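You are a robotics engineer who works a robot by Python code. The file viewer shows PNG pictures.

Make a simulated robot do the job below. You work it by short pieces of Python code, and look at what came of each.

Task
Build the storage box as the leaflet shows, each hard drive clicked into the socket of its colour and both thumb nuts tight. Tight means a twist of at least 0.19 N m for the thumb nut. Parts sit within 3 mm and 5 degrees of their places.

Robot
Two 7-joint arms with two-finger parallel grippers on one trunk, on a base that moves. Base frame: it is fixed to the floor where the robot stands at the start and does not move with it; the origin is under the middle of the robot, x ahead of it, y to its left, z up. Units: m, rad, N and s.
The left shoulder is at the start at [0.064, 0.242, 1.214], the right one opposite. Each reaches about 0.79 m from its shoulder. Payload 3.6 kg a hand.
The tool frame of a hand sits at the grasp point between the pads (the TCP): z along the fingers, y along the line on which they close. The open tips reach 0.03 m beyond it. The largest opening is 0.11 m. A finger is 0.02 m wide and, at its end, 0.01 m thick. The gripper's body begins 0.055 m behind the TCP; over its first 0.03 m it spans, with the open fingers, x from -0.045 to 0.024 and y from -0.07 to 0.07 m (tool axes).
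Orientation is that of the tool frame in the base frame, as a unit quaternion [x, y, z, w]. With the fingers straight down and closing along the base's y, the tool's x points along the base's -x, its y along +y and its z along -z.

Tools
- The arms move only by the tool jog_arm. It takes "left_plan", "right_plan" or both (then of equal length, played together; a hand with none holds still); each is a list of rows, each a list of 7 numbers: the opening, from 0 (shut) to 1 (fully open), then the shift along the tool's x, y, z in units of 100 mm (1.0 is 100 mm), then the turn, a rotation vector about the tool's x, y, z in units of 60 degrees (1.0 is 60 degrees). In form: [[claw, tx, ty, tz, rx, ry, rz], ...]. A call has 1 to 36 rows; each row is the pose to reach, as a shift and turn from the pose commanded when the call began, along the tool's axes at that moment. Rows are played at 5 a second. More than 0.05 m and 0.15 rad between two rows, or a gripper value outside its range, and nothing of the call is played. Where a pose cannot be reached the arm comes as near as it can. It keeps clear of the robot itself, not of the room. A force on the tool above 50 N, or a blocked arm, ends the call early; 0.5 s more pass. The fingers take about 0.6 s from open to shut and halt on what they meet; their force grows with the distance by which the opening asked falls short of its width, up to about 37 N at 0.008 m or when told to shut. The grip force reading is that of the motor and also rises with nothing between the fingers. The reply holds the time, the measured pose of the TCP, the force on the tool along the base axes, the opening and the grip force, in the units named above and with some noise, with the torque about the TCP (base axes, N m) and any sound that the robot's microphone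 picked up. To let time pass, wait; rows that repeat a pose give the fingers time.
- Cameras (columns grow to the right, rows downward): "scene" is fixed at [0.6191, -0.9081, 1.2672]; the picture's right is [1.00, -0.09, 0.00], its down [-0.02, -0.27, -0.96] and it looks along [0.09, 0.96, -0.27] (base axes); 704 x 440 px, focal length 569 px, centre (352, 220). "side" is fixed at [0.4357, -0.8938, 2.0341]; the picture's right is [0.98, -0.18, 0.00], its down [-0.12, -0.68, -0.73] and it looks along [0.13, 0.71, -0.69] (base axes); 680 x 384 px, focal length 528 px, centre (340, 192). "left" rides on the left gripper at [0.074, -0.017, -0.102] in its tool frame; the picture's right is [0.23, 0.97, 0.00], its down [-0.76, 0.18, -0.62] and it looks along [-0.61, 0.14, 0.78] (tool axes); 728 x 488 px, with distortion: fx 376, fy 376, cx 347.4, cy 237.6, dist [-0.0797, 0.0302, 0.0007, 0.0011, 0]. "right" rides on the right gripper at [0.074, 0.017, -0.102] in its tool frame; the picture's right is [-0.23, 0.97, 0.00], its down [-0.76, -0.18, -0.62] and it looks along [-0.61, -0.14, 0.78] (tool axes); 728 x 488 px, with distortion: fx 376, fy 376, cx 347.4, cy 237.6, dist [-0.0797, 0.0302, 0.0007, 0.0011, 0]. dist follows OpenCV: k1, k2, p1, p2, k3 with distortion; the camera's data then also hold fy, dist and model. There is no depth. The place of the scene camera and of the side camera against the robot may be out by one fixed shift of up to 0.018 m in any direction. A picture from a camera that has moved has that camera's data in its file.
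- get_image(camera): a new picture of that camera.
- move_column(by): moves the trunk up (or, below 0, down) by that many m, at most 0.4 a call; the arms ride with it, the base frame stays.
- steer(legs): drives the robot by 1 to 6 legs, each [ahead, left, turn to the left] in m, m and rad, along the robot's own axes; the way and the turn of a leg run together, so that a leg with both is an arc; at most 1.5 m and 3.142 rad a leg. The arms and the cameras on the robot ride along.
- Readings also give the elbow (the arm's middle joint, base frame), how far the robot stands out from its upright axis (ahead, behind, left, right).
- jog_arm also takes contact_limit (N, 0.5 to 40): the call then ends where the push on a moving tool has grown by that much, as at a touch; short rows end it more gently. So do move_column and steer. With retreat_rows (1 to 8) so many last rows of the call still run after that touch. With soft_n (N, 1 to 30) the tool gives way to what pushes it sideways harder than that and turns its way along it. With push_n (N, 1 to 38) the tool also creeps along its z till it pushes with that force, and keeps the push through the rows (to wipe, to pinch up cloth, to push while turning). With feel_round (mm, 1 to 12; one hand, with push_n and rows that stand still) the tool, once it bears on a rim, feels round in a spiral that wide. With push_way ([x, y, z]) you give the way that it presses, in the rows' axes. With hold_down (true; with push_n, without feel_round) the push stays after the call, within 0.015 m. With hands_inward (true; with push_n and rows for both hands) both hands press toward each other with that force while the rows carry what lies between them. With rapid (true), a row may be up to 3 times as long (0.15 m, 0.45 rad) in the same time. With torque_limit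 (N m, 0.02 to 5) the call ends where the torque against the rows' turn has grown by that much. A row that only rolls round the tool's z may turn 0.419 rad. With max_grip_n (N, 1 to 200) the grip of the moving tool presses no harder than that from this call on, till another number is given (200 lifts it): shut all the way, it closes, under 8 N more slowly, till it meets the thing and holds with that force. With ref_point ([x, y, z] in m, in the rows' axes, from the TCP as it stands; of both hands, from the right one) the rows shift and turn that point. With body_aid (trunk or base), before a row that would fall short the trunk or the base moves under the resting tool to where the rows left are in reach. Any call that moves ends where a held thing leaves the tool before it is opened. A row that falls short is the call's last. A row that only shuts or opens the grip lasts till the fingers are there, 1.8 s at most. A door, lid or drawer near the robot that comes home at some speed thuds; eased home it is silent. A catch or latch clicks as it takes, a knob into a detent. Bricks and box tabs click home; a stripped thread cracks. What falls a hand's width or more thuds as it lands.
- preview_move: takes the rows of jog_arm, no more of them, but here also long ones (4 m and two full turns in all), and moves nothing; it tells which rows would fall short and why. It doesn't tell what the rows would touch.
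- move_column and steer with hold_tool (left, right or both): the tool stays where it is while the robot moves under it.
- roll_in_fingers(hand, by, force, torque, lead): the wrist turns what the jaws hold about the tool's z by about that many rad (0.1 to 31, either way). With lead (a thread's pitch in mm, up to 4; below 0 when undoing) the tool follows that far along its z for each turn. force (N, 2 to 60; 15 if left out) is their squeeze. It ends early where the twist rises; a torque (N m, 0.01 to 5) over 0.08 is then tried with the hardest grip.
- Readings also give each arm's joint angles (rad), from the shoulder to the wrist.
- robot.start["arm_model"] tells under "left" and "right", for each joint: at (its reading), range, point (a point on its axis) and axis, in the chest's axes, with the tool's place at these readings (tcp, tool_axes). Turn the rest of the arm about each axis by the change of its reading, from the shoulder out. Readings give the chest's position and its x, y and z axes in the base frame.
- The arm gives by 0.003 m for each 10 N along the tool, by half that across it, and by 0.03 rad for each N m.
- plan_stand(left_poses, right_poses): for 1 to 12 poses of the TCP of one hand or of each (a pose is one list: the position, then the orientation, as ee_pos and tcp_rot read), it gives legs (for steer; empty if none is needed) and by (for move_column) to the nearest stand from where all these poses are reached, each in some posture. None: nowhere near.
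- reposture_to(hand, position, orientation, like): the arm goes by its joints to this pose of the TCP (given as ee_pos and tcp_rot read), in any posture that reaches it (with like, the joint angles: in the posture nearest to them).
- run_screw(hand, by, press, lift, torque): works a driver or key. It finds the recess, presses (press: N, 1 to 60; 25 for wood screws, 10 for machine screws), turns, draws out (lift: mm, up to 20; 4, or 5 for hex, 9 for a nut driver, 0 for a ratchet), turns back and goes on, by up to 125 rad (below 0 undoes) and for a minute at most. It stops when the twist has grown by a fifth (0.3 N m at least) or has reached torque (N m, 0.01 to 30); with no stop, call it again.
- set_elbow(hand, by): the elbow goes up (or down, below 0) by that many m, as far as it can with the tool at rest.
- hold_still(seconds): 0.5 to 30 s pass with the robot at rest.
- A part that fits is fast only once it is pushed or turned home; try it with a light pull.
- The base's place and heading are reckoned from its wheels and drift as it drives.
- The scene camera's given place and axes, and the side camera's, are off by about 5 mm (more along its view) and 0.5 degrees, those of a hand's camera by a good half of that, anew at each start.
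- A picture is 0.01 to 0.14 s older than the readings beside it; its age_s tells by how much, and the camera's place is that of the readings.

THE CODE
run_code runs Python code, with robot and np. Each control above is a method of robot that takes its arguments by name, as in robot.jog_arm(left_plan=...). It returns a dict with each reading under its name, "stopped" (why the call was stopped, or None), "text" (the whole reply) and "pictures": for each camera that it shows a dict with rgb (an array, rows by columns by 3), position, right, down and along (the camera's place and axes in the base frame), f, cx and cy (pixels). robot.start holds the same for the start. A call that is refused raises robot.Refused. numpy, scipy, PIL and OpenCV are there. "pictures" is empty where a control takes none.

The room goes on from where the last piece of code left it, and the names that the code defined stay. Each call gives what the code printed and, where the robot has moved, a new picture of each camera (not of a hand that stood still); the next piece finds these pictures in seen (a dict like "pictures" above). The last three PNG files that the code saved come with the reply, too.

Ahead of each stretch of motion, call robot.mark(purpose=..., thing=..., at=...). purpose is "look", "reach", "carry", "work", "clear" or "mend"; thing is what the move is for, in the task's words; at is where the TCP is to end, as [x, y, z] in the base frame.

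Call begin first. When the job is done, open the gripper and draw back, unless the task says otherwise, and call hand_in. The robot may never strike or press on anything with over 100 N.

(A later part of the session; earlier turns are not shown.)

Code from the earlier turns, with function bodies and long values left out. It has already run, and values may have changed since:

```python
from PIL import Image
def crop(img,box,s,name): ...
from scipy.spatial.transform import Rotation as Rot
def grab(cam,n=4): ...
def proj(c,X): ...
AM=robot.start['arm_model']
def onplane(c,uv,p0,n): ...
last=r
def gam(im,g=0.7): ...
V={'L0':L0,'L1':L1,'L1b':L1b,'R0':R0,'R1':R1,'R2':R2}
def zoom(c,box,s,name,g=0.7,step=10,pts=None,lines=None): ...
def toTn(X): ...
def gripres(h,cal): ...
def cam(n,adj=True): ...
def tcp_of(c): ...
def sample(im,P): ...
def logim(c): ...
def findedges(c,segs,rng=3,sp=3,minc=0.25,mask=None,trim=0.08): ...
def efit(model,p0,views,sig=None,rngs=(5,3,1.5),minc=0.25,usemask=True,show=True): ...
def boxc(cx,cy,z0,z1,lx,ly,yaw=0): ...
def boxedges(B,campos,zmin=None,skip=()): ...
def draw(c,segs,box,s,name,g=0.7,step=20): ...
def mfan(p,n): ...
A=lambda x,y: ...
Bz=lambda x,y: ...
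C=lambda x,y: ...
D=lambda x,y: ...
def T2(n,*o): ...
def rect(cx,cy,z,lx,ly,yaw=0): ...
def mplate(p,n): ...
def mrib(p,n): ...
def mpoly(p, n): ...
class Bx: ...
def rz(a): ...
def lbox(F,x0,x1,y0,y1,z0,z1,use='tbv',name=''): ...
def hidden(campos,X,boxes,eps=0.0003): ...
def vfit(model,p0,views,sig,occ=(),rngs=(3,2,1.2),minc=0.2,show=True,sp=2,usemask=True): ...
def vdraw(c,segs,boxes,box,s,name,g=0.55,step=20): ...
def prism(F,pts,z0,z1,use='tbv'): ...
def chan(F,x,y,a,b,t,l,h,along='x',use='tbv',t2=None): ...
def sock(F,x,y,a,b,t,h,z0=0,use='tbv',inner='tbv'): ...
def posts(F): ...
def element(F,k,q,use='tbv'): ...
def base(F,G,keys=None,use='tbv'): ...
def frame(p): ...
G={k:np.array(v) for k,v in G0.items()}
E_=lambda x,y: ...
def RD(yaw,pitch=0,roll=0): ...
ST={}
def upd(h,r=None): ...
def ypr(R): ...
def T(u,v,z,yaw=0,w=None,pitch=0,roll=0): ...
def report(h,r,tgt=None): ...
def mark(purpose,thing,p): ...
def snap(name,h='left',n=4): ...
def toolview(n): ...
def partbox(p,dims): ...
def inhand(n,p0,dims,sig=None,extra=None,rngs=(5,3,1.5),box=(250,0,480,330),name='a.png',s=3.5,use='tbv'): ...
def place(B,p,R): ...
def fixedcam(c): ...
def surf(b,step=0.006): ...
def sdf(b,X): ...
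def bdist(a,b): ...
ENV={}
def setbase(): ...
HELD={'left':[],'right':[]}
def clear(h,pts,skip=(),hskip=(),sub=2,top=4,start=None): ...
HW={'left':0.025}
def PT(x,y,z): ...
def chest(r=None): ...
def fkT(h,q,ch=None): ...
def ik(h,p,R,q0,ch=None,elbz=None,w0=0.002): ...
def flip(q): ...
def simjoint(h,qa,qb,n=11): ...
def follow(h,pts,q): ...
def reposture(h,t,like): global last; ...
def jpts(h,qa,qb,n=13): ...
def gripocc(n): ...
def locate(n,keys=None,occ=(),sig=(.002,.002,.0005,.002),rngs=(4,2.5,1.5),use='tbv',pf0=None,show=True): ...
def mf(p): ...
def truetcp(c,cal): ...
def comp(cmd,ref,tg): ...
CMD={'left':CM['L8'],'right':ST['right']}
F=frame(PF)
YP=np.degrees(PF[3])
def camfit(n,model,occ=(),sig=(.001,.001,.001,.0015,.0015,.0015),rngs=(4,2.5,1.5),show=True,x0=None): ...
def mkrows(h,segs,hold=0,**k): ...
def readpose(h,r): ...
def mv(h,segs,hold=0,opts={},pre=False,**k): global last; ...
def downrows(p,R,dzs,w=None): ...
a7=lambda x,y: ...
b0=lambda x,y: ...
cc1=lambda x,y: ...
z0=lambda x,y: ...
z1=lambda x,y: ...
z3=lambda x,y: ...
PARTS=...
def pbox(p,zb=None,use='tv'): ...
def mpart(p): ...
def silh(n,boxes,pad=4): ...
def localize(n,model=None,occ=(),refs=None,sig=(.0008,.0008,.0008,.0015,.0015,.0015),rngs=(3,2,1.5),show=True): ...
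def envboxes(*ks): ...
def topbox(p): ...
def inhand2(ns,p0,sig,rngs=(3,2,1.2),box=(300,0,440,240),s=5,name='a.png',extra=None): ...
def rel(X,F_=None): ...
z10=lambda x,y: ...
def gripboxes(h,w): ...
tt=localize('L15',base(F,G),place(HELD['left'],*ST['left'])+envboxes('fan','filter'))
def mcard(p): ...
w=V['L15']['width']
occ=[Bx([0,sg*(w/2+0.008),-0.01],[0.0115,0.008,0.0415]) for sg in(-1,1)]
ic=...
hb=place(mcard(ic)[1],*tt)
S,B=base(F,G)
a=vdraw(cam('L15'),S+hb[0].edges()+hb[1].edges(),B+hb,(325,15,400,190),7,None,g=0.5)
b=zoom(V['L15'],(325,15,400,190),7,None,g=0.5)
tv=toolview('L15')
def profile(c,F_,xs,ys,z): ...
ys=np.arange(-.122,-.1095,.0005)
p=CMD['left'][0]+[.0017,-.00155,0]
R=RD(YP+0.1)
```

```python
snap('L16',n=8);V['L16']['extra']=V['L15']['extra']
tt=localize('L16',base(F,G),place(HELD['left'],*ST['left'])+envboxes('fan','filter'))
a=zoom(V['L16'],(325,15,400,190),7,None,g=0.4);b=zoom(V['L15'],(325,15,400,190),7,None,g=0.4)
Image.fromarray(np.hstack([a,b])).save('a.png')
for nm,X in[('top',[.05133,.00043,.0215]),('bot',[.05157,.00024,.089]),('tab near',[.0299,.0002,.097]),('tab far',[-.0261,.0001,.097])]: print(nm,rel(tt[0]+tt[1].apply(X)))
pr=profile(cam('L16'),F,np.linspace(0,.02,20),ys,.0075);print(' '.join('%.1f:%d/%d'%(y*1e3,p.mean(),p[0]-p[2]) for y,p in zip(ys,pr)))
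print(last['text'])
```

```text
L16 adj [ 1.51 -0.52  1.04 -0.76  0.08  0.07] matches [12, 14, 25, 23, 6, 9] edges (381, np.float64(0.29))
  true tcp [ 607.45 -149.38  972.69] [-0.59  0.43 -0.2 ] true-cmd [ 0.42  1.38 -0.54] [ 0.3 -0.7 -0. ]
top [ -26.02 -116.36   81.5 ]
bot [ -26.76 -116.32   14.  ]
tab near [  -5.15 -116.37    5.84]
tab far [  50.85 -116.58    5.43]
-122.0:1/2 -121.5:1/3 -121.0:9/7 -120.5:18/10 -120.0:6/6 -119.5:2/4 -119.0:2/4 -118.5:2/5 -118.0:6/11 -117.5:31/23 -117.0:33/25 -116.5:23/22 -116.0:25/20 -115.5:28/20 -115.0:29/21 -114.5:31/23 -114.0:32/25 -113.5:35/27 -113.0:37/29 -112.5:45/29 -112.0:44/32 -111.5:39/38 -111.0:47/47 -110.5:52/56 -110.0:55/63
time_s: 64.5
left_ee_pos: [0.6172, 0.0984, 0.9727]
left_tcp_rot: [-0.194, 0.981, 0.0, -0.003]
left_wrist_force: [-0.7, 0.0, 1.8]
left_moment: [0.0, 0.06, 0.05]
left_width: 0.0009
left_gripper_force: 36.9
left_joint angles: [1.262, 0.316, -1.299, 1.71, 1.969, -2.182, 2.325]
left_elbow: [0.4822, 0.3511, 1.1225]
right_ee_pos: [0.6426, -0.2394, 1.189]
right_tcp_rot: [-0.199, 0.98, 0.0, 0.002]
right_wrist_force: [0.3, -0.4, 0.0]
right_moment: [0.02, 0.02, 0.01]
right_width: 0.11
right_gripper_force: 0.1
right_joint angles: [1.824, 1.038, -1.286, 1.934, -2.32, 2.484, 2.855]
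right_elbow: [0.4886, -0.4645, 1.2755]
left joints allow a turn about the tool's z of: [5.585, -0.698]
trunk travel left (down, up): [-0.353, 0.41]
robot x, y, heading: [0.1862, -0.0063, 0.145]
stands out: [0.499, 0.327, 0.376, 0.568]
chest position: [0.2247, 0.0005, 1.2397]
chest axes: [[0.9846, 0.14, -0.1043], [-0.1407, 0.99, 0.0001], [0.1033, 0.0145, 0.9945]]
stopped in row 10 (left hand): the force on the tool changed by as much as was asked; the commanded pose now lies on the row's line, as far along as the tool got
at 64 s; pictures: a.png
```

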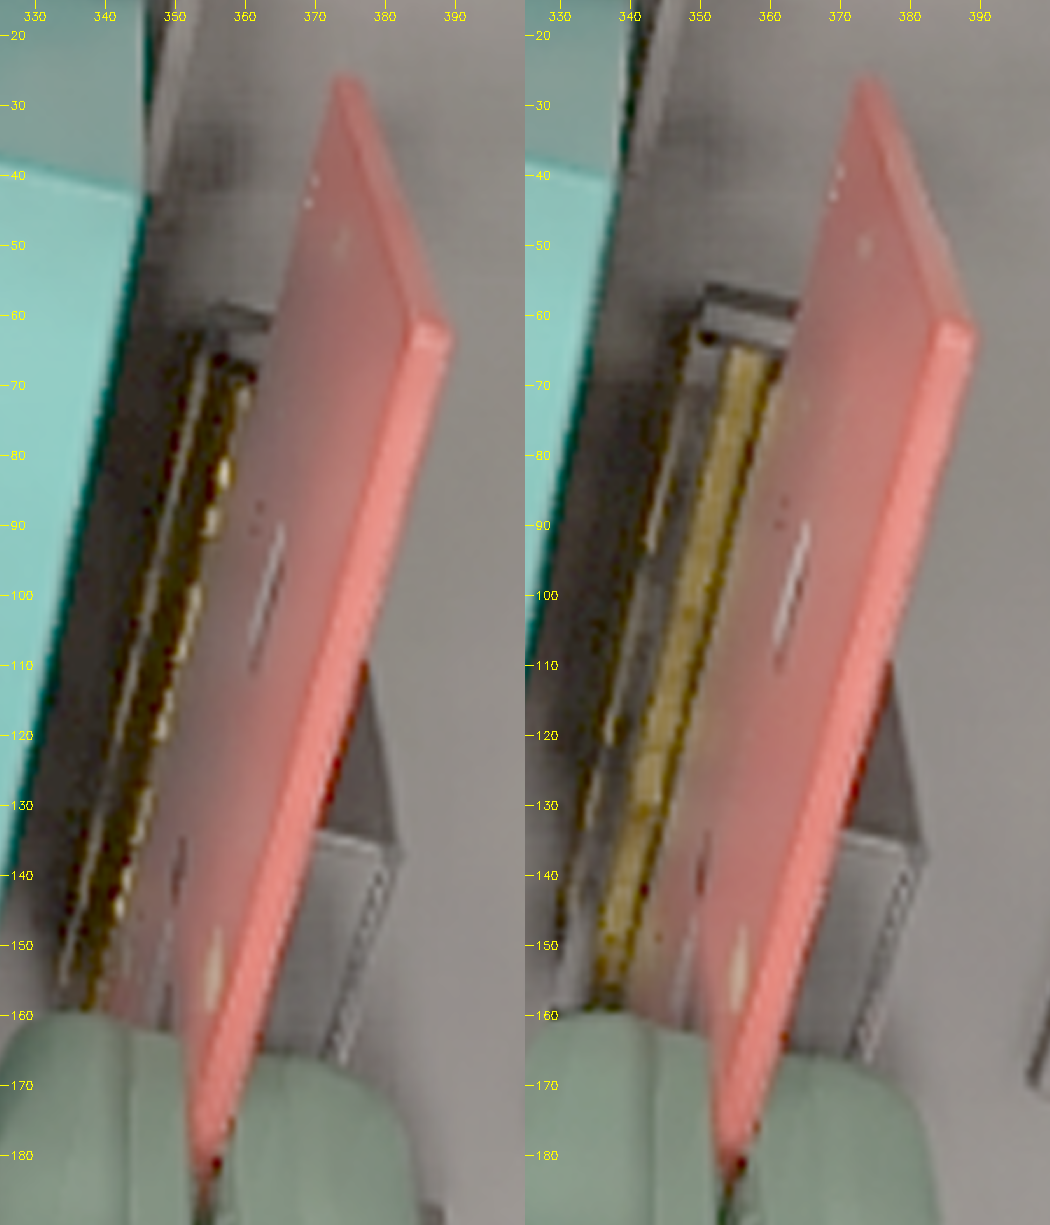

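```python
CMD['left']=(np.array([p[0],p[1],0.9730]),R)
mark('work','red card',CMD['left'][0]-[0,0,.0055])
mv('left',[downrows(CMD['left'][0]+[0,.0003,0],R,[0]*8)],opts=dict(push_n=12))
```

```text
t=66.3 left p=[ 607.6 -149.   971.3] ypr=[-0.62  0.53  0.03] F=[-0.2  0.2 11.7] M=[0.03 0.24 0.01] w=0.0009 gf=36.6 stopped=None
   miss mm=[ 0.93 -0.63 -1.69] mrad=[-0.5  9.3 -4.3] ee-cam=[-0.4 -1.1 -0.3]
   ['left_mean force: [-0.99, -0.86, 9.71]', 'right_mean force: [-0.02, -0.01, -0.16]']
at 66 s; pictures: scene, side
```

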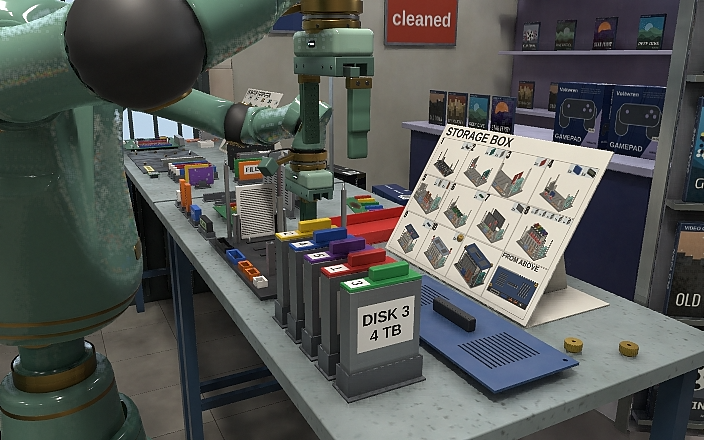

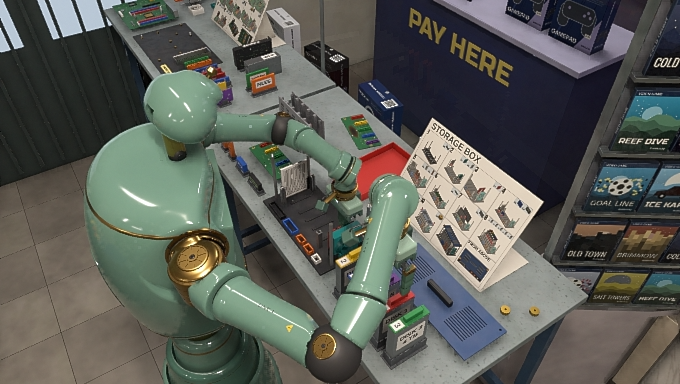

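```python
snap('L17',n=10);V['L17']['extra']=V['L15']['extra']
tt=localize('L17',base(F,G),place(HELD['left'],*ST['left'])+envboxes('fan','filter'))
Image.fromarray(np.hstack([zoom(V[n],(340,15,395,110),9,None,g=0.4) for n in('L17','L16','L15')])).save('a.png')
for nm,X in[('top',[.05133,.00043,.0215]),('bot',[.05157,.00024,.089]),('tab near',[.0299,.0002,.097]),('tab far',[-.0261,.0001,.097])]: print(nm,rel(tt[0]+tt[1].apply(X)))
S1=grab('scene',6);D1=grab('side',6)
crop(gam(D1['rgb']),(290,200,380,270),10,'b.png')
Image.fromarray(np.hstack([zoom(V[n],(325,15,395,180),6,None,g=0.4) for n in('L14','L15')])).save('c.png')
```

```text
L17 adj [-0.18 -0.54  0.55 -0.61  0.68  0.64] matches [11, 15, 23, 22, 5, 10] edges (382, np.float64(0.25))
  true tcp [ 607.63 -149.06  970.6 ] [-0.62  0.51 -0.03] true-cmd [ 0.2   0.47 -0.56] [ 1.  -0.4 -0.1]
top [ -25.88 -116.08   79.48]
bot [ -26.72 -116.23   11.99]
tab near [  -5.12 -116.32    3.8 ]
tab far [  50.88 -116.57    3.3 ]
at 66 s; pictures: a.png, b.png, c.png
```

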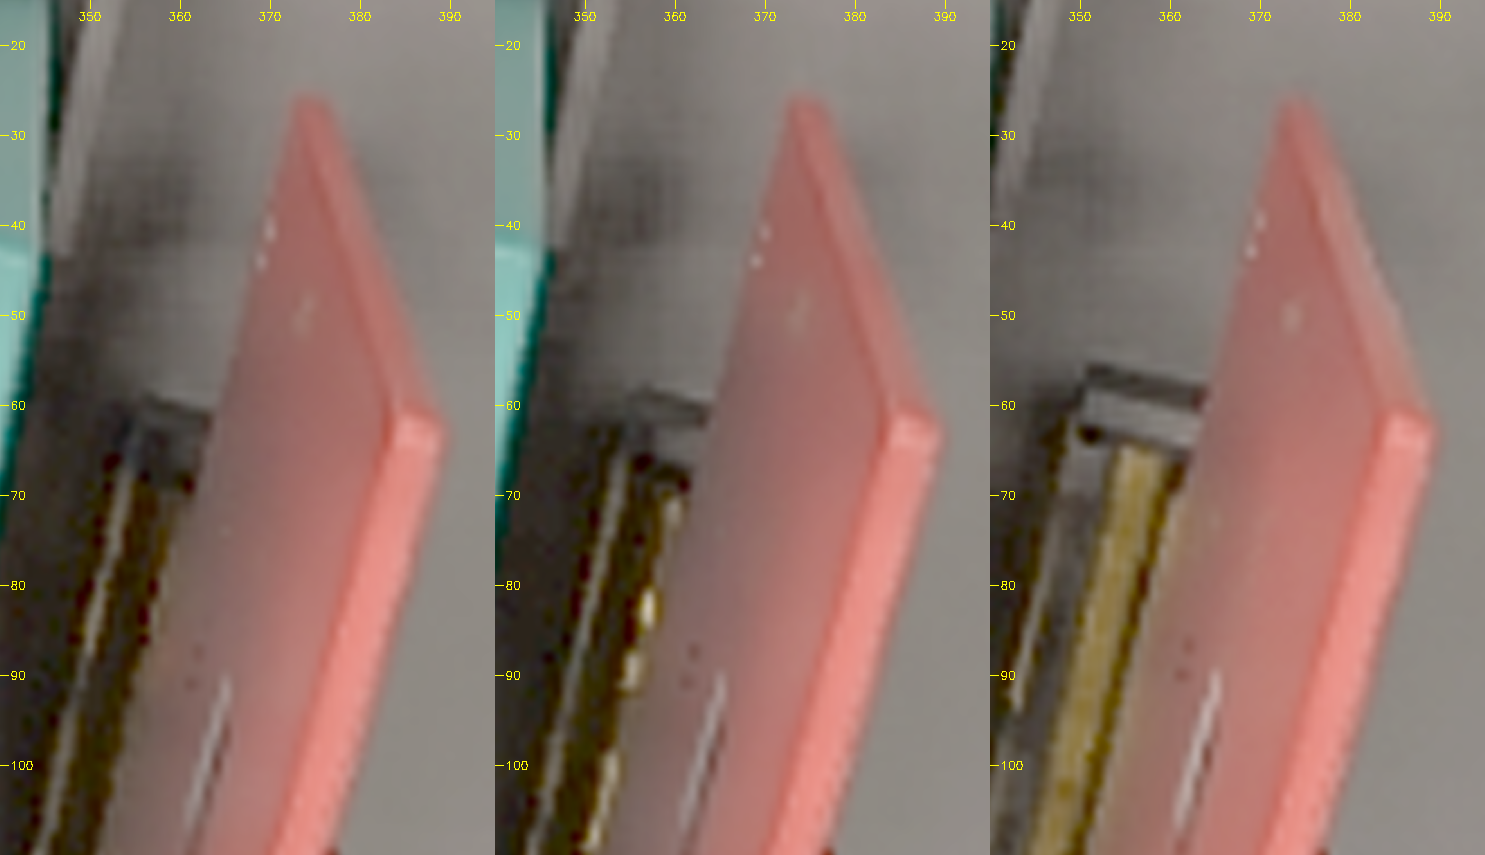

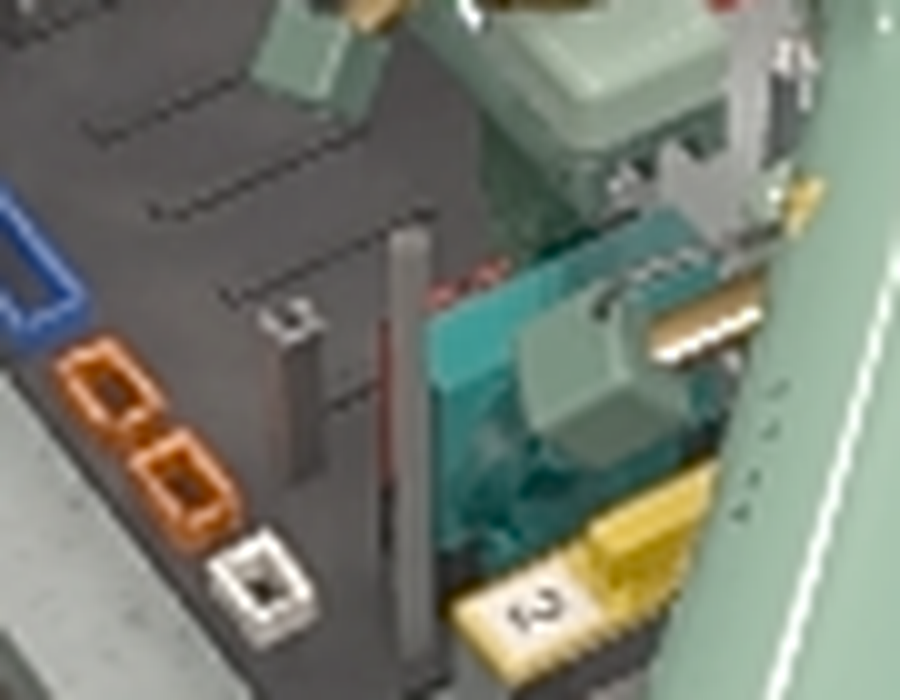

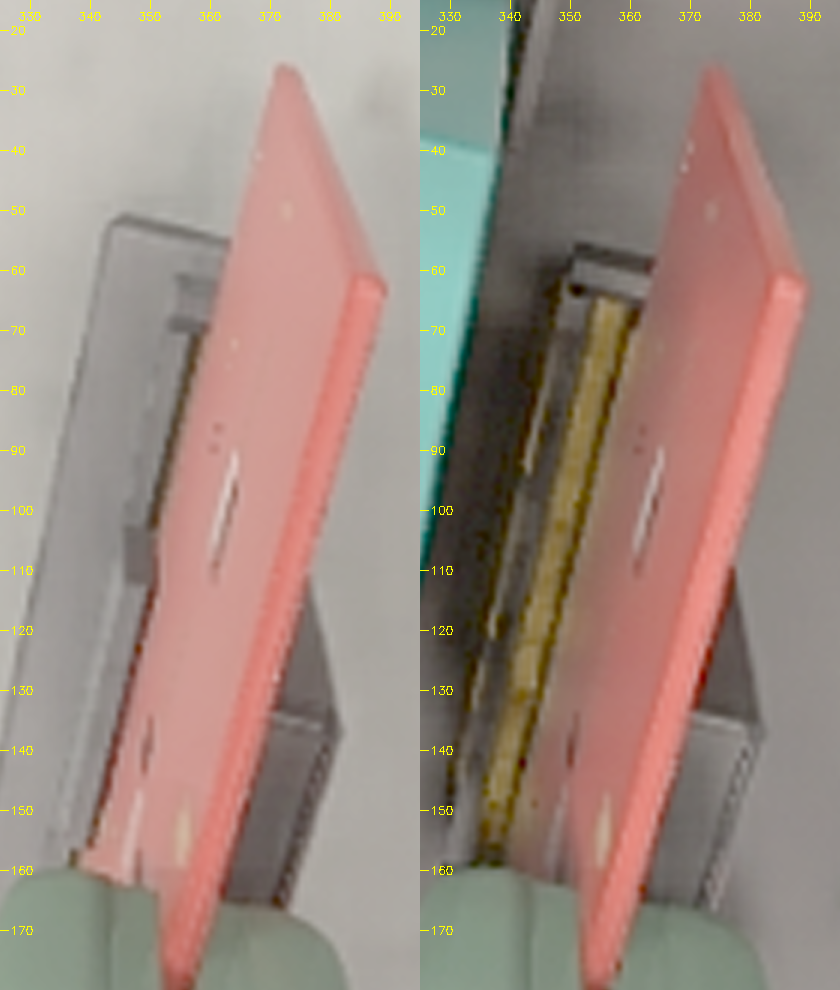

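```python
mv('left',[downrows(CMD['left'][0],CMD['left'][1],[0]*8)],opts=dict(push_n=22))
snap('L18',n=6);V['L18']['extra']=V['L15']['extra']
tt=localize('L18',base(F,G),place(HELD['left'],*ST['left'])+envboxes('fan','filter'))
Image.fromarray(np.hstack([zoom(V[n],(340,15,395,110),9,None,g=0.4) for n in('L18','L17','L14')])).save('a.png')
for nm,X in[('top',[.05133,.00043,.0215]),('bot',[.05157,.00024,.089]),('tab near',[.0299,.0002,.097]),('tab far',[-.0261,.0001,.097])]: print(nm,rel(tt[0]+tt[1].apply(X)))
```

```text
t=68.1 left p=[ 606.6 -150.9  968.2] ypr=[-0.71 -0.02  0.03] F=[-2.7  0.7 22.5] M=[0.05 0.05 0.  ] w=0.0009 gf=37.2 stopped=None
   miss mm=[-0.87 -1.41 -2.95] mrad=[-0.1 -9.5 -1.7] ee-cam=[-1.2  1.4  0.2]
   ['left_mean force: [-2.24, -0.77, 18.15]', 'right_mean force: [-0.06, 0.08, 0.08]', 'heard: snap']
L18 adj [ 1.12 -0.    0.9   0.06  1.89 -0.62] matches [12, 16, 24, 21, 5, 10] edges (369, np.float64(0.25))
  true tcp [ 606.8  -149.49  967.5 ] [-0.62  0.   -0.03] true-cmd [ 0.87  0.73 -0.81] [1.1 0.3 1.7]
top [ -26.51 -116.52   75.93]
bot [ -26.75 -116.67    8.43]
tab near [  -5.08 -116.77    0.43]
tab far [  50.92 -117.01    0.43]
at 68 s; pictures: scene, left, side, a.png
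```

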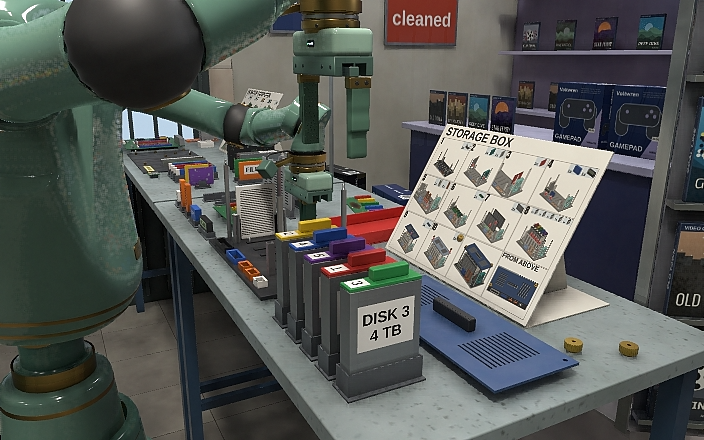

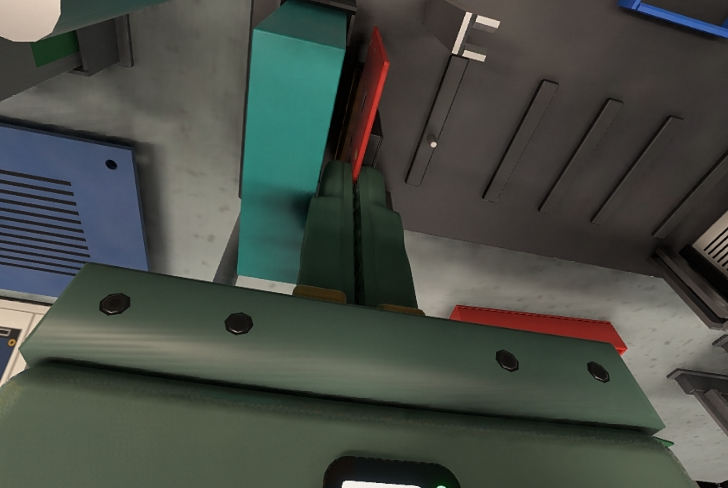

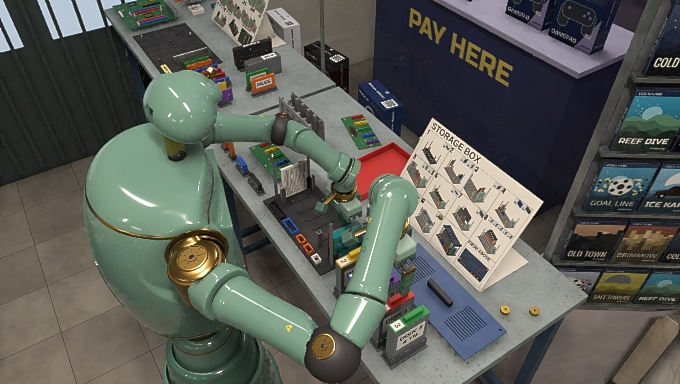

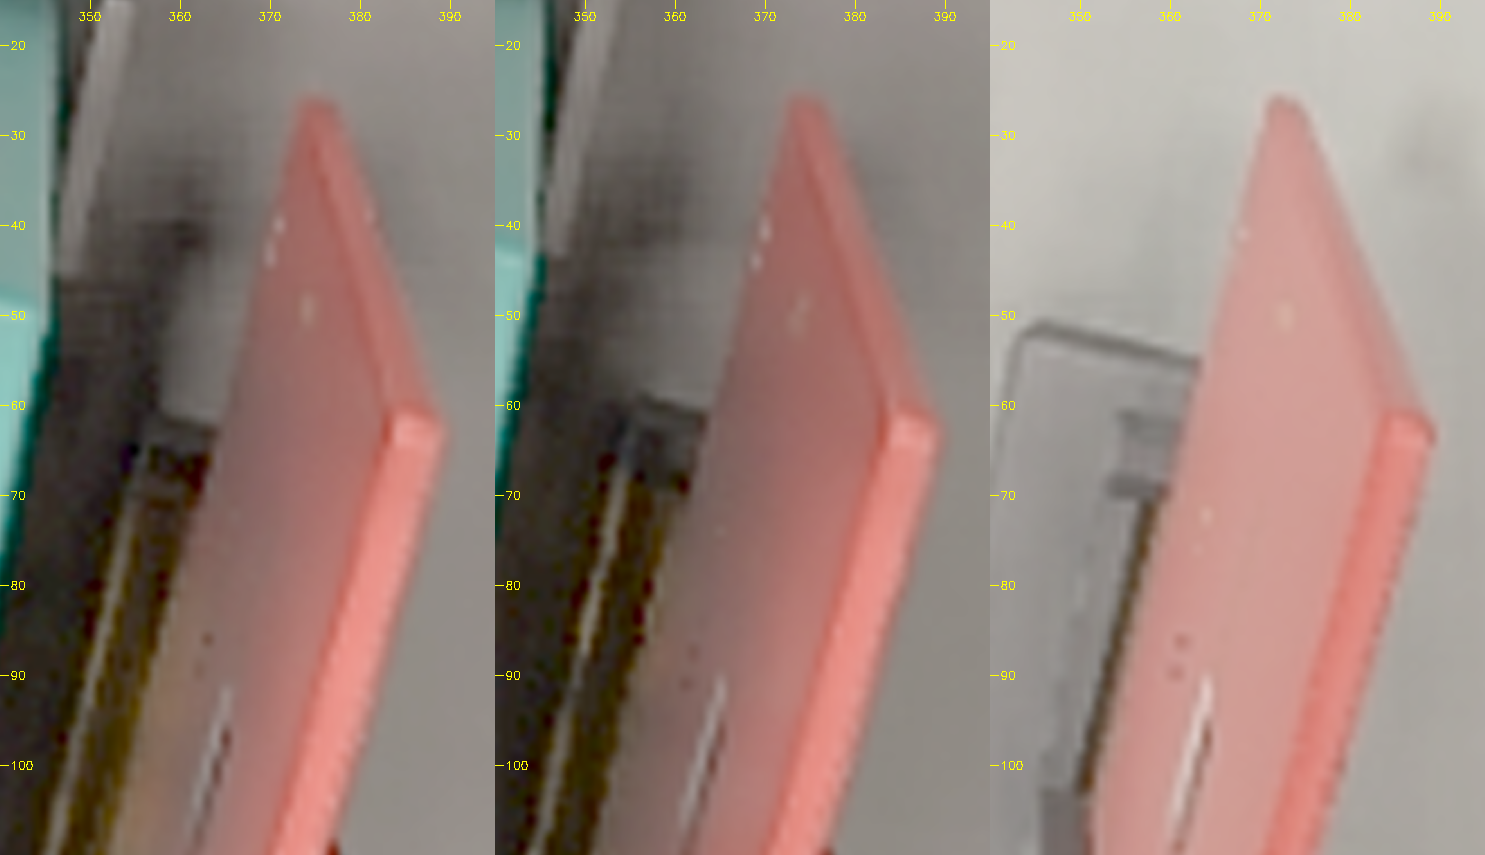

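```python
r=robot.hold_still(seconds=0.5);last=r;upd('left');report('left',r)
```

```text
t=68.6 left p=[ 606.6 -150.9  968.1] ypr=[-0.72 -0.02  0.02] F=[-2.   1.8 22.1] M=[0.12 0.05 0.03] w=0.0009 gf=37.1 stopped=None
   ['left_mean force: [-3.0, -0.42, 22.63]', 'right_mean force: [0.08, 0.25, -0.18]']
at 69 s; pictures: scene, side
```

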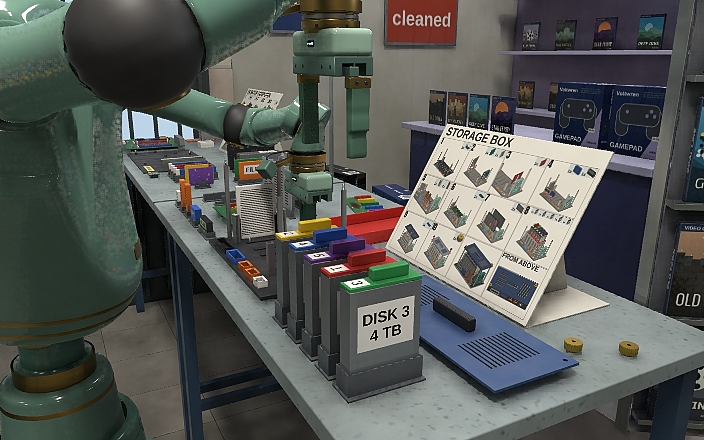

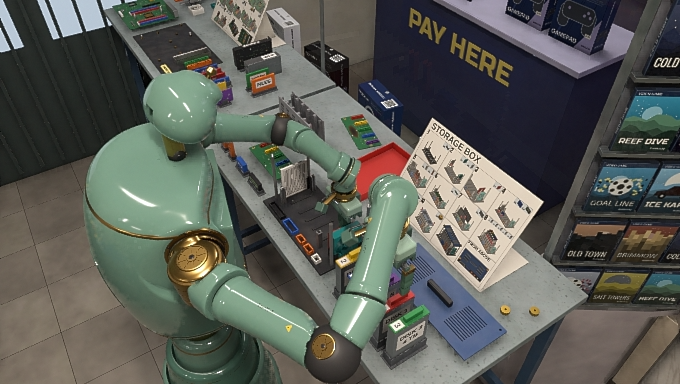

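```python
CMD['left']=(np.array([p[0],p[1]+.0003,0.9675-0.008]),R)
mark('clear','red card',[p[0],p[1],1.03])
mv('left',[downrows(CMD['left'][0],R,[-4,-7.5])],hold=2)
```

```text
t=69.5 left p=[ 606.7 -149.2  968.1] ypr=[-0.61 -0.03  0.1 ] F=[-2.3 -0.4  3.5] M=[-0.06 -0.15  0.03] w=0.0009 gf=36.9 stopped=None
   miss mm=[ 0.02 -0.91  1.11] mrad=[-1.7 -0.5 -4.1] ee-cam=[-0.4  0.4 -1.3]
   ['left_mean force: [-1.39, -1.63, 3.44]', 'right_mean force: [-0.16, -0.3, 0.27]']
at 70 s; pictures: scene, side
```

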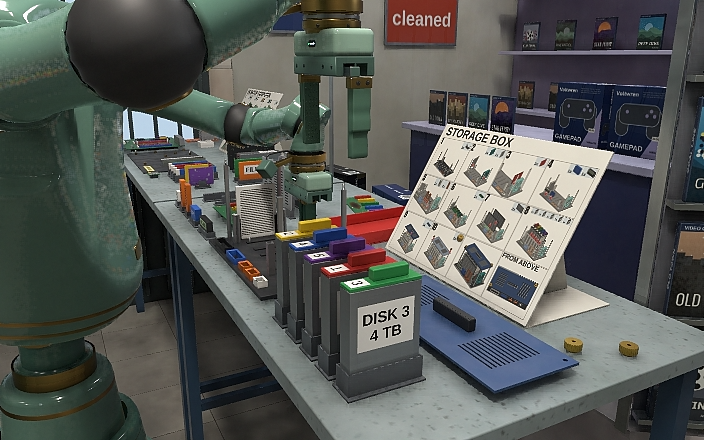

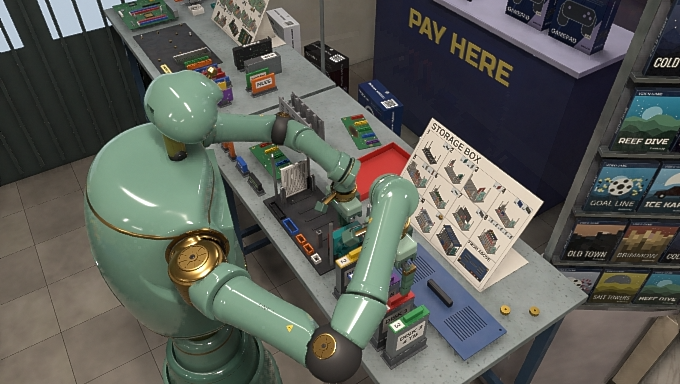

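```python
CMD['left']=(np.array([p[0],p[1]+.0003,0.9662]),R);pc=CMD['left'][0]
ENV['red']=[lbox(F,-.027,.059,-.117,-.115,0,.076),lbox(F,.0,.04,-.115,-.108,.02,.05)];HELD['left']=[];HW['left']=0
s1=[downrows(pc,R,[-1.2]),0.0062,([T(pc[0],pc[1]+.0003,0.985,YP)],dict(vmax=0.012,ease=1)),[T(pc[0],pc[1]+.001,1.0,YP),T(pc[0]-.003,pc[1]+.012,1.02,YP,.02)]]
mv('left',s1)
def column(by):
    global last
    r=robot.move_column(by=by);last=r
    for h in('left','right'):
        old=ST[h];upd(h);report(h,r);print('  moved',np.round((ST[h][0]-old[0])*1e3,1),r[h+'_joint angles'],toTn(r[h+'_elbow']));CMD[h]=readpose(h,r)
    print(r['chest position'],r['chest axes'][0]);return r
oldc=CMD['left'];column(0.10);print(oldc[0],CMD['left'][0])
```

```text
t=71.8 left p=[ 603.2 -136.9 1019.8] ypr=[-0.61  0.04  0.08] F=[ 0.3  1.  -0.2] M=[ 0.01 -0.01 -0.04] w=0.02 gf=0.0 stopped=None
   miss mm=[-0.47 -0.59 -0.17] mrad=[-1.5  0.7 -2.3] ee-cam=[ 0.4 -1.5 -0.2]
t=73.5 left p=[ 605.6 -137.7 1120.5] ypr=[-0.66 -0.05  0.01] F=[ 0.  -0.2  0.4] M=[-0.01 -0.01  0.  ] w=0.02 gf=0.1 stopped=None
  moved [  2.3  -0.7 100.6] [1.703, 0.358, -1.768, 1.705, 2.135, -1.67, 2.089] [0.584  0.1474 1.3567]
t=73.5 right p=[ 498.5 -471.5 1288.7] ypr=[ 0.   -0.3   0.05] F=[ 0.7  0.9 -0.6] M=[ 0.01 -0.01  0.02] w=0.11 gf=0.0 stopped=None
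  moved [-0.1 -0.1 99.2] [1.74, 0.991, -1.274, 1.848, -2.377, 2.505, 2.794] [ 0.2654 -0.6099  1.3724]
[0.2045, -0.0031, 1.3386] [0.989, 0.1406, -0.0467]
[ 0.6037 -0.1363  1.02  ] [ 0.6044 -0.1376  1.1198]
at 74 s; pictures: scene, right, left, side
```

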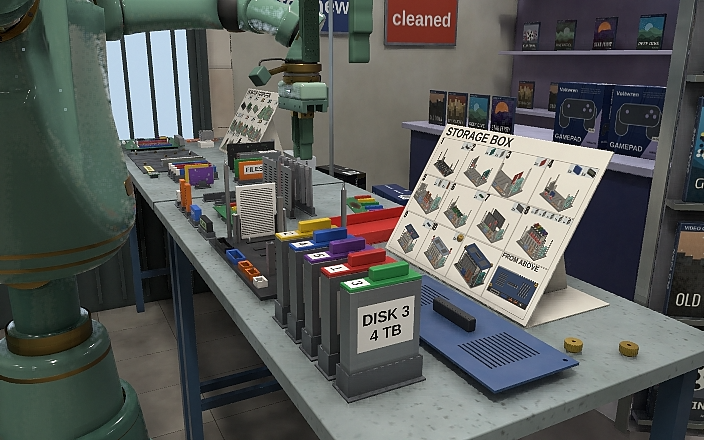

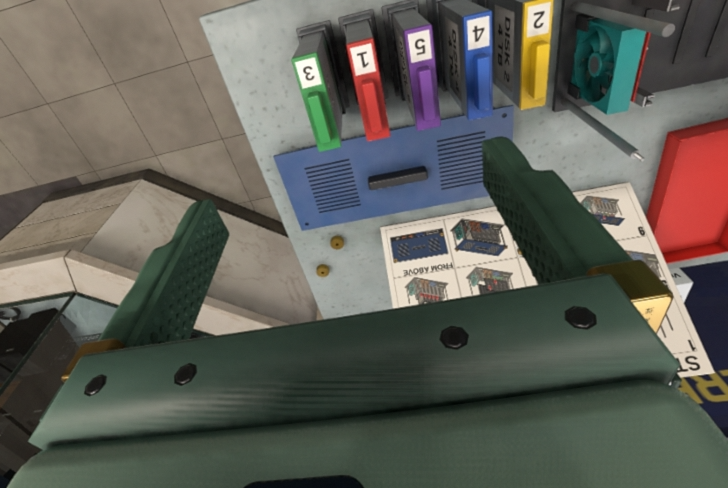

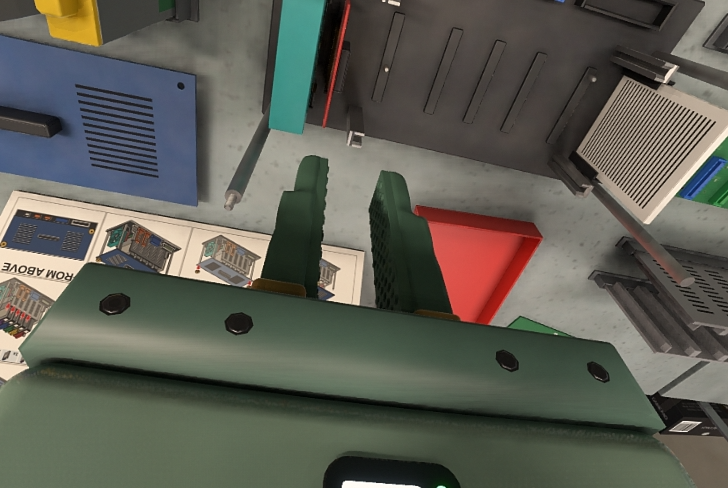

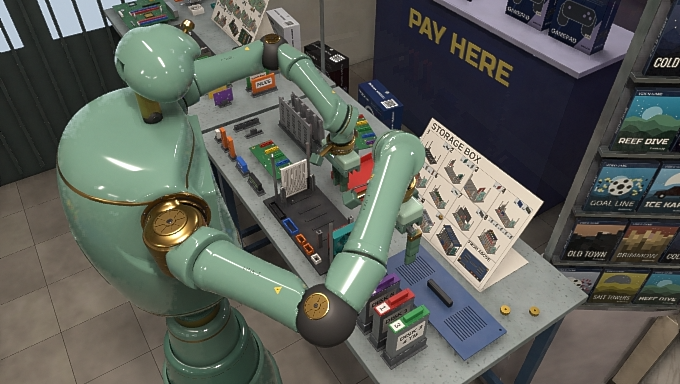

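```python
snap('L19');snap('R4','right')
tt=localize('L19',base(F,G),envboxes('fan','filter','red'))
CMD['left']=((oldc[0]+[0,0,.1]+tt[0])/2,oldc[1])
def armclear(h,pts,j1=None,every=2):
    q=np.array(last[h+'_joint angles']);ch=chest();best=(1,None,None);lo,hi=np.array(AM[h]['range']).T
    for n,(p,R,g) in enumerate(pts):
        q0=q.copy()
        if j1 is not None: q0[0]+=np.clip(j1-q0[0],-.15,.15)
        q,e=ik(h,p,R,q0,ch);P=fkT(h,q,ch)[2]
        X=np.r_[np.linspace(P[1],P[3],12),np.linspace(P[3],P[5],14)]
        for k,L in ENV.items():
            for b in L:
                d=sdf(b,X).min()-0.052
                if d<best[0]: best=(d,k,n)
    print('arm clearance',round(best[0]*1e3),best[1:],'end q',q.round(2),'elbow',P[3].round(3));return best[0]
YF=YP-90
pq=PARTS['bat'];tg=T(pq[0],pq[1],0.9125,YF,0.032)
s2=[[T(.57,.12,1.12,-40,.032),T(pq[0]+.005,pq[1]-.03,1.05,-85,.032),T(*tg[0][:2],.99,YF,.032),T(*tg[0][:2],.94,YF,.032)],([tg],dict(vmax=0.012,ease=1))]
rows,pts=mkrows('left',s2);clear('left',pts);armclear('left',pts,1.25);mv('left',s2,pre=True)
```

```text
L19 adj [ 1.3  -1.81  1.2   1.02  0.99  0.61] matches [6, 26, 49, 7, 25] edges (536, np.float64(0.45))
  true tcp [ 604.5  -136.44 1118.32] [-0.65  0.02 -0.04] true-cmd [ 0.07  1.17 -1.51] [0.9 1.2 0.1]
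clearance: [(('tip', 'bat'), np.float64(8.3), 19), (('finger', 'bat'), np.float64(11.3), 21), (('tip', 'table'), np.float64(23.1), 21), (('tip', 'posts'), np.float64(24.1), 8)]
arm clearance 121 ('orB', 21) end q [ 1.23  1.58 -2.07  1.98  1.37 -0.9  -0.5 ] elbow [0.362 0.444 1.317]
22 every row is in reach
at 74 s; pictures: scene, side
```

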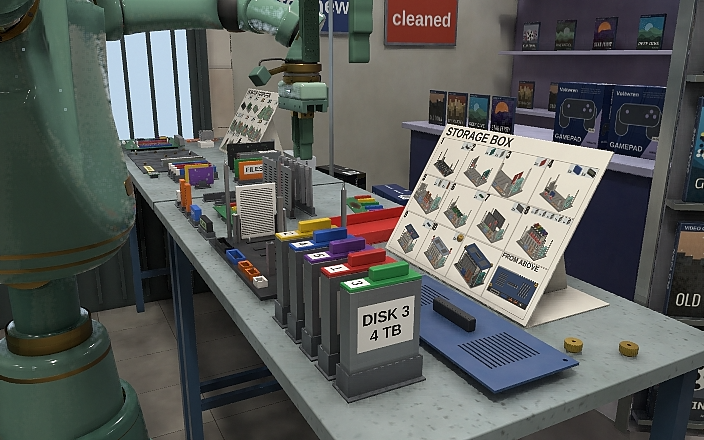

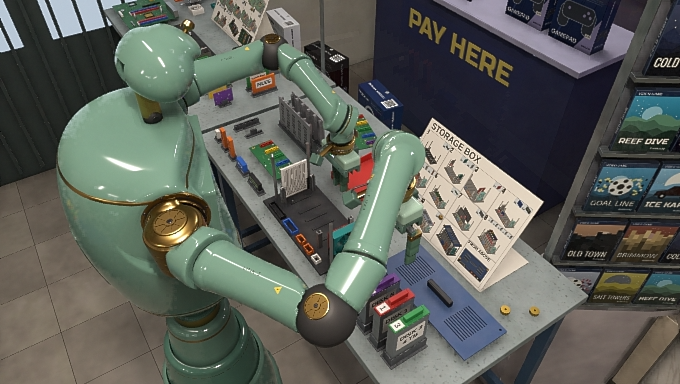

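```python
s2=[[T(.57,.12,1.12,-40,.032),T(pq[0]+.005,pq[1]-.03,1.05,-85,.032),T(*tg[0][:2],.99,YF,.032),T(*tg[0][:2],.95,YF,.032)]]
mark('reach','battery',tg[0]);mv('left',s2);snap('L20');print(last['left_joint angles'],toTn(last['left_elbow']))
tt=localize('L20',base(F,G),envboxes('fan','filter','red','disp','bat'))
c=cam('L20')
for k in('bat','disp'):
    q=vfit(mpart,PARTS[k],{'L20':c},[.002,.002,0,.0005,.0005,.01],occ=gripocc('L20'),rngs=(4,2,1.2),usemask=False);print(k,np.round((q-PARTS[k])*1e3,2))
B=[pbox(PARTS[k]) for k in('bat','disp')];vdraw(c,[e for b in B for e in b.edges()],B,(250,0,480,300),4,'a.png',g=0.7);
```

```text
t=77.5 left p=[510.1 319.3 950.7] ypr=[-90.17   0.01   0.12] F=[-1.3  0.  -0.2] M=[-0.   -0.01  0.01] w=0.0318 gf=0.1 stopped=None
   miss mm=[-0.75  1.3   0.75] mrad=[0.2 2.1 5.2] ee-cam=[ 0.3 -0.8 -0.9]
[1.307, 1.7, -2.014, 2.08, 1.471, -1.065, -0.524] [0.3289 0.4518 1.3261]
L20 adj [ 0.86 -0.15  0.02  0.47 -1.    0.05] matches [30, 31, 16, 12, 22, 12] edges None
  true tcp [510.75 319.58 950.59] [-90.21   0.03   0.17] true-cmd [-0.07  1.61  0.59] [0.5 3.  4.6]
fit [510.82 317.41 901.77  15.53  51.39 -10.11] 
  sd [0.03 0.04 0.   0.06 0.09 2.02] n 114 mad px 0.22
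bat [ 0.   -0.56  0.    0.27 -0.49  3.31]
fit [508.58 216.98 897.62  17.26  69.9  -13.72] 
  sd [0.19 0.27 0.   0.15 0.5  7.7 ] n 47 mad px 0.29
disp [-1.11 -0.87  0.    3.32 -0.02 -8.14]
at 78 s; pictures: scene, left, side, a.png
```

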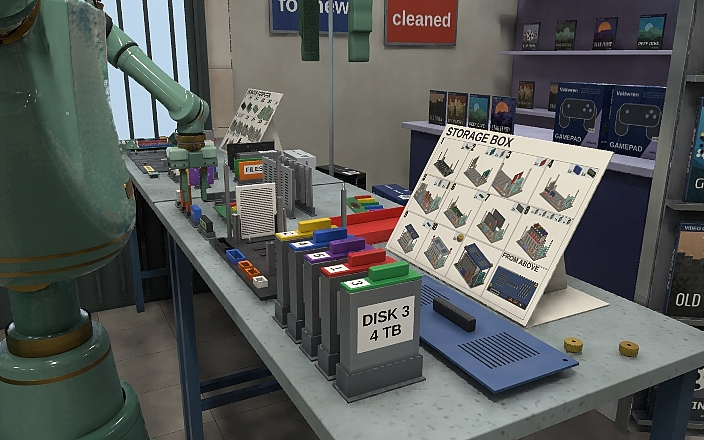

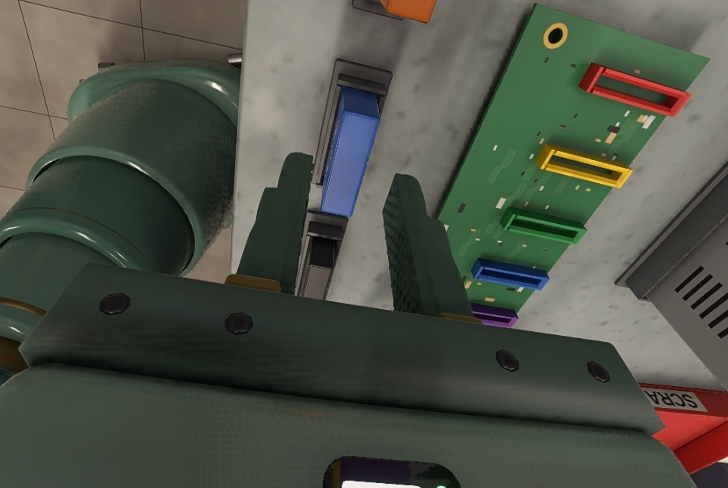

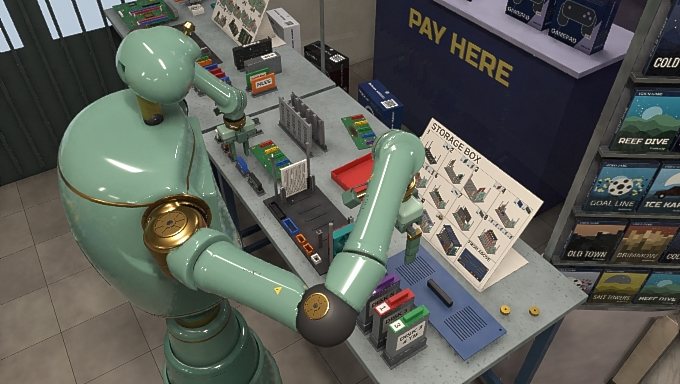

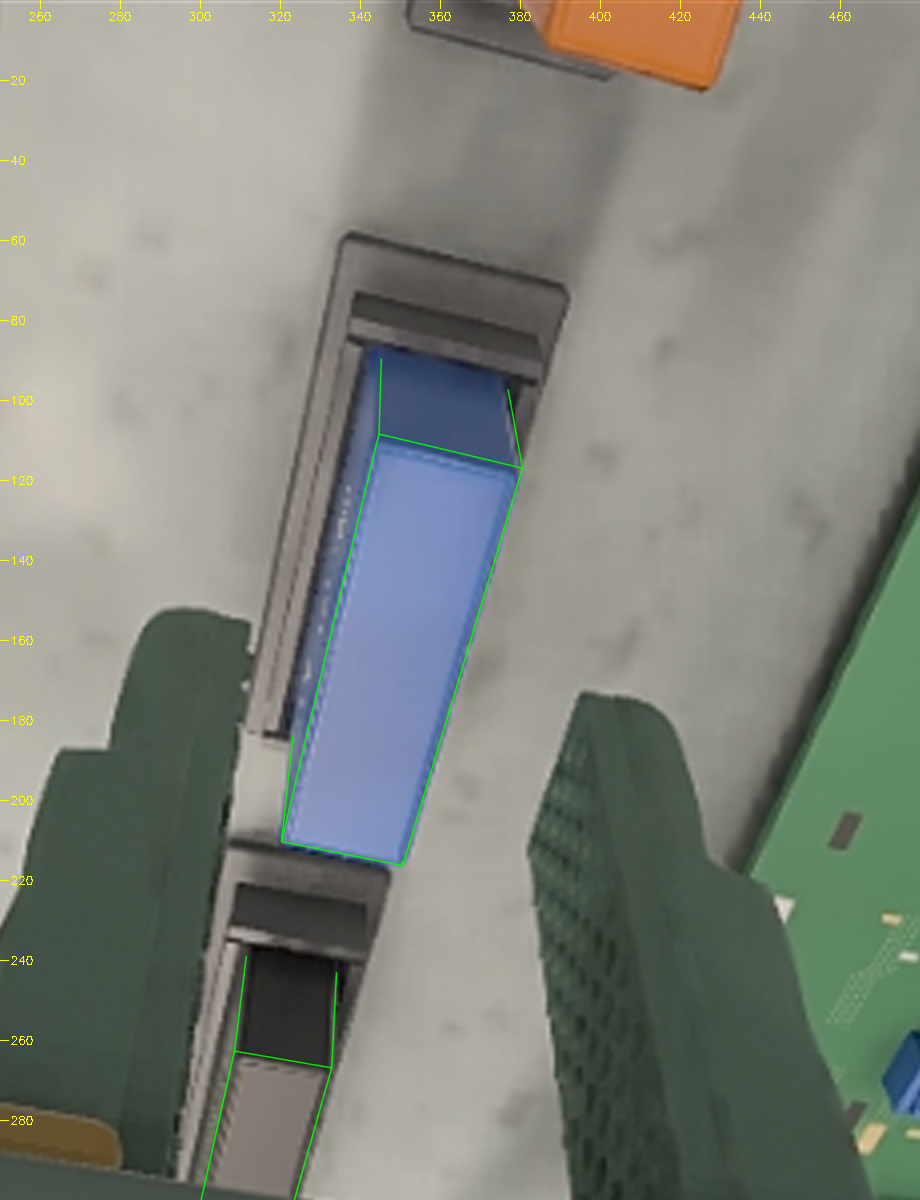

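```python
pc=CMD['left'][0];g=np.array([pc[0],pc[1]-.0018,0.912])
mv('left',[([T(*g,YF-0.2,.032)],dict(vmax=0.015,ease=1)),0.0],hold=1);snap('L21')
del ENV['bat'];HW['left']=0.016
HELD['left']=[Bx([0,0,.0108+.02],[.026,.008,.02],name='held')]
t4=PT(G['bat'][0],G['bat'][1],0.0508);print(t4)
segs=[([T(g[0],g[1],0.932,YF-0.2)],dict(vmax=0.012,ease=1)),[T(g[0],g[1],0.98,YF),T(.51,.27,1.10,YF),T(.51,.20,1.125,YF),T(.51,.08,1.125,YF),T(t4[0],t4[1]+.01,1.07,YF),T(t4[0],t4[1],1.0,YF),T(t4[0],t4[1],0.96,YF)],([T(t4[0],t4[1],t4[2]+.0115+.008,YF)],dict(vmax=0.012,ease=1))]
rows,pts=mkrows('left',segs);clear('left',pts,skip=('table',));armclear('left',pts,1.25);mv('left',segs,pre=True)
```

```text
t=79.4 left p=[509.9 315.2 913.3] ypr=[-90.72  -0.05   0.14] F=[0.  0.1 1. ] M=[0. 0. 0.] w=0.0148 gf=37.1 stopped=None
   miss mm=[-0.94 -0.99  1.32] mrad=[-0.9  2.5 -0.9] ee-cam=[1.  1.4 0.7]
   ['left_mean force: [-1.09, 0.05, -0.33]', 'right_mean force: [-0.09, -0.02, 0.47]']
[ 0.5103 -0.0098  0.9209]
clearance: [(('held', 's_bat'), np.float64(8.1), 22), (('held', 'plate'), np.float64(19.5), 22), (('held', 's_disp'), np.float64(21.6), 22), (('held', 's_or2'), np.float64(21.8), 22)]
arm clearance 68 ('posts', 22) end q [ 1.16  0.72 -1.78  2.09  1.47 -1.58  0.63] elbow [0.533 0.266 1.216]
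23 every row is in reach
at 79 s; pictures: scene, left, side
```

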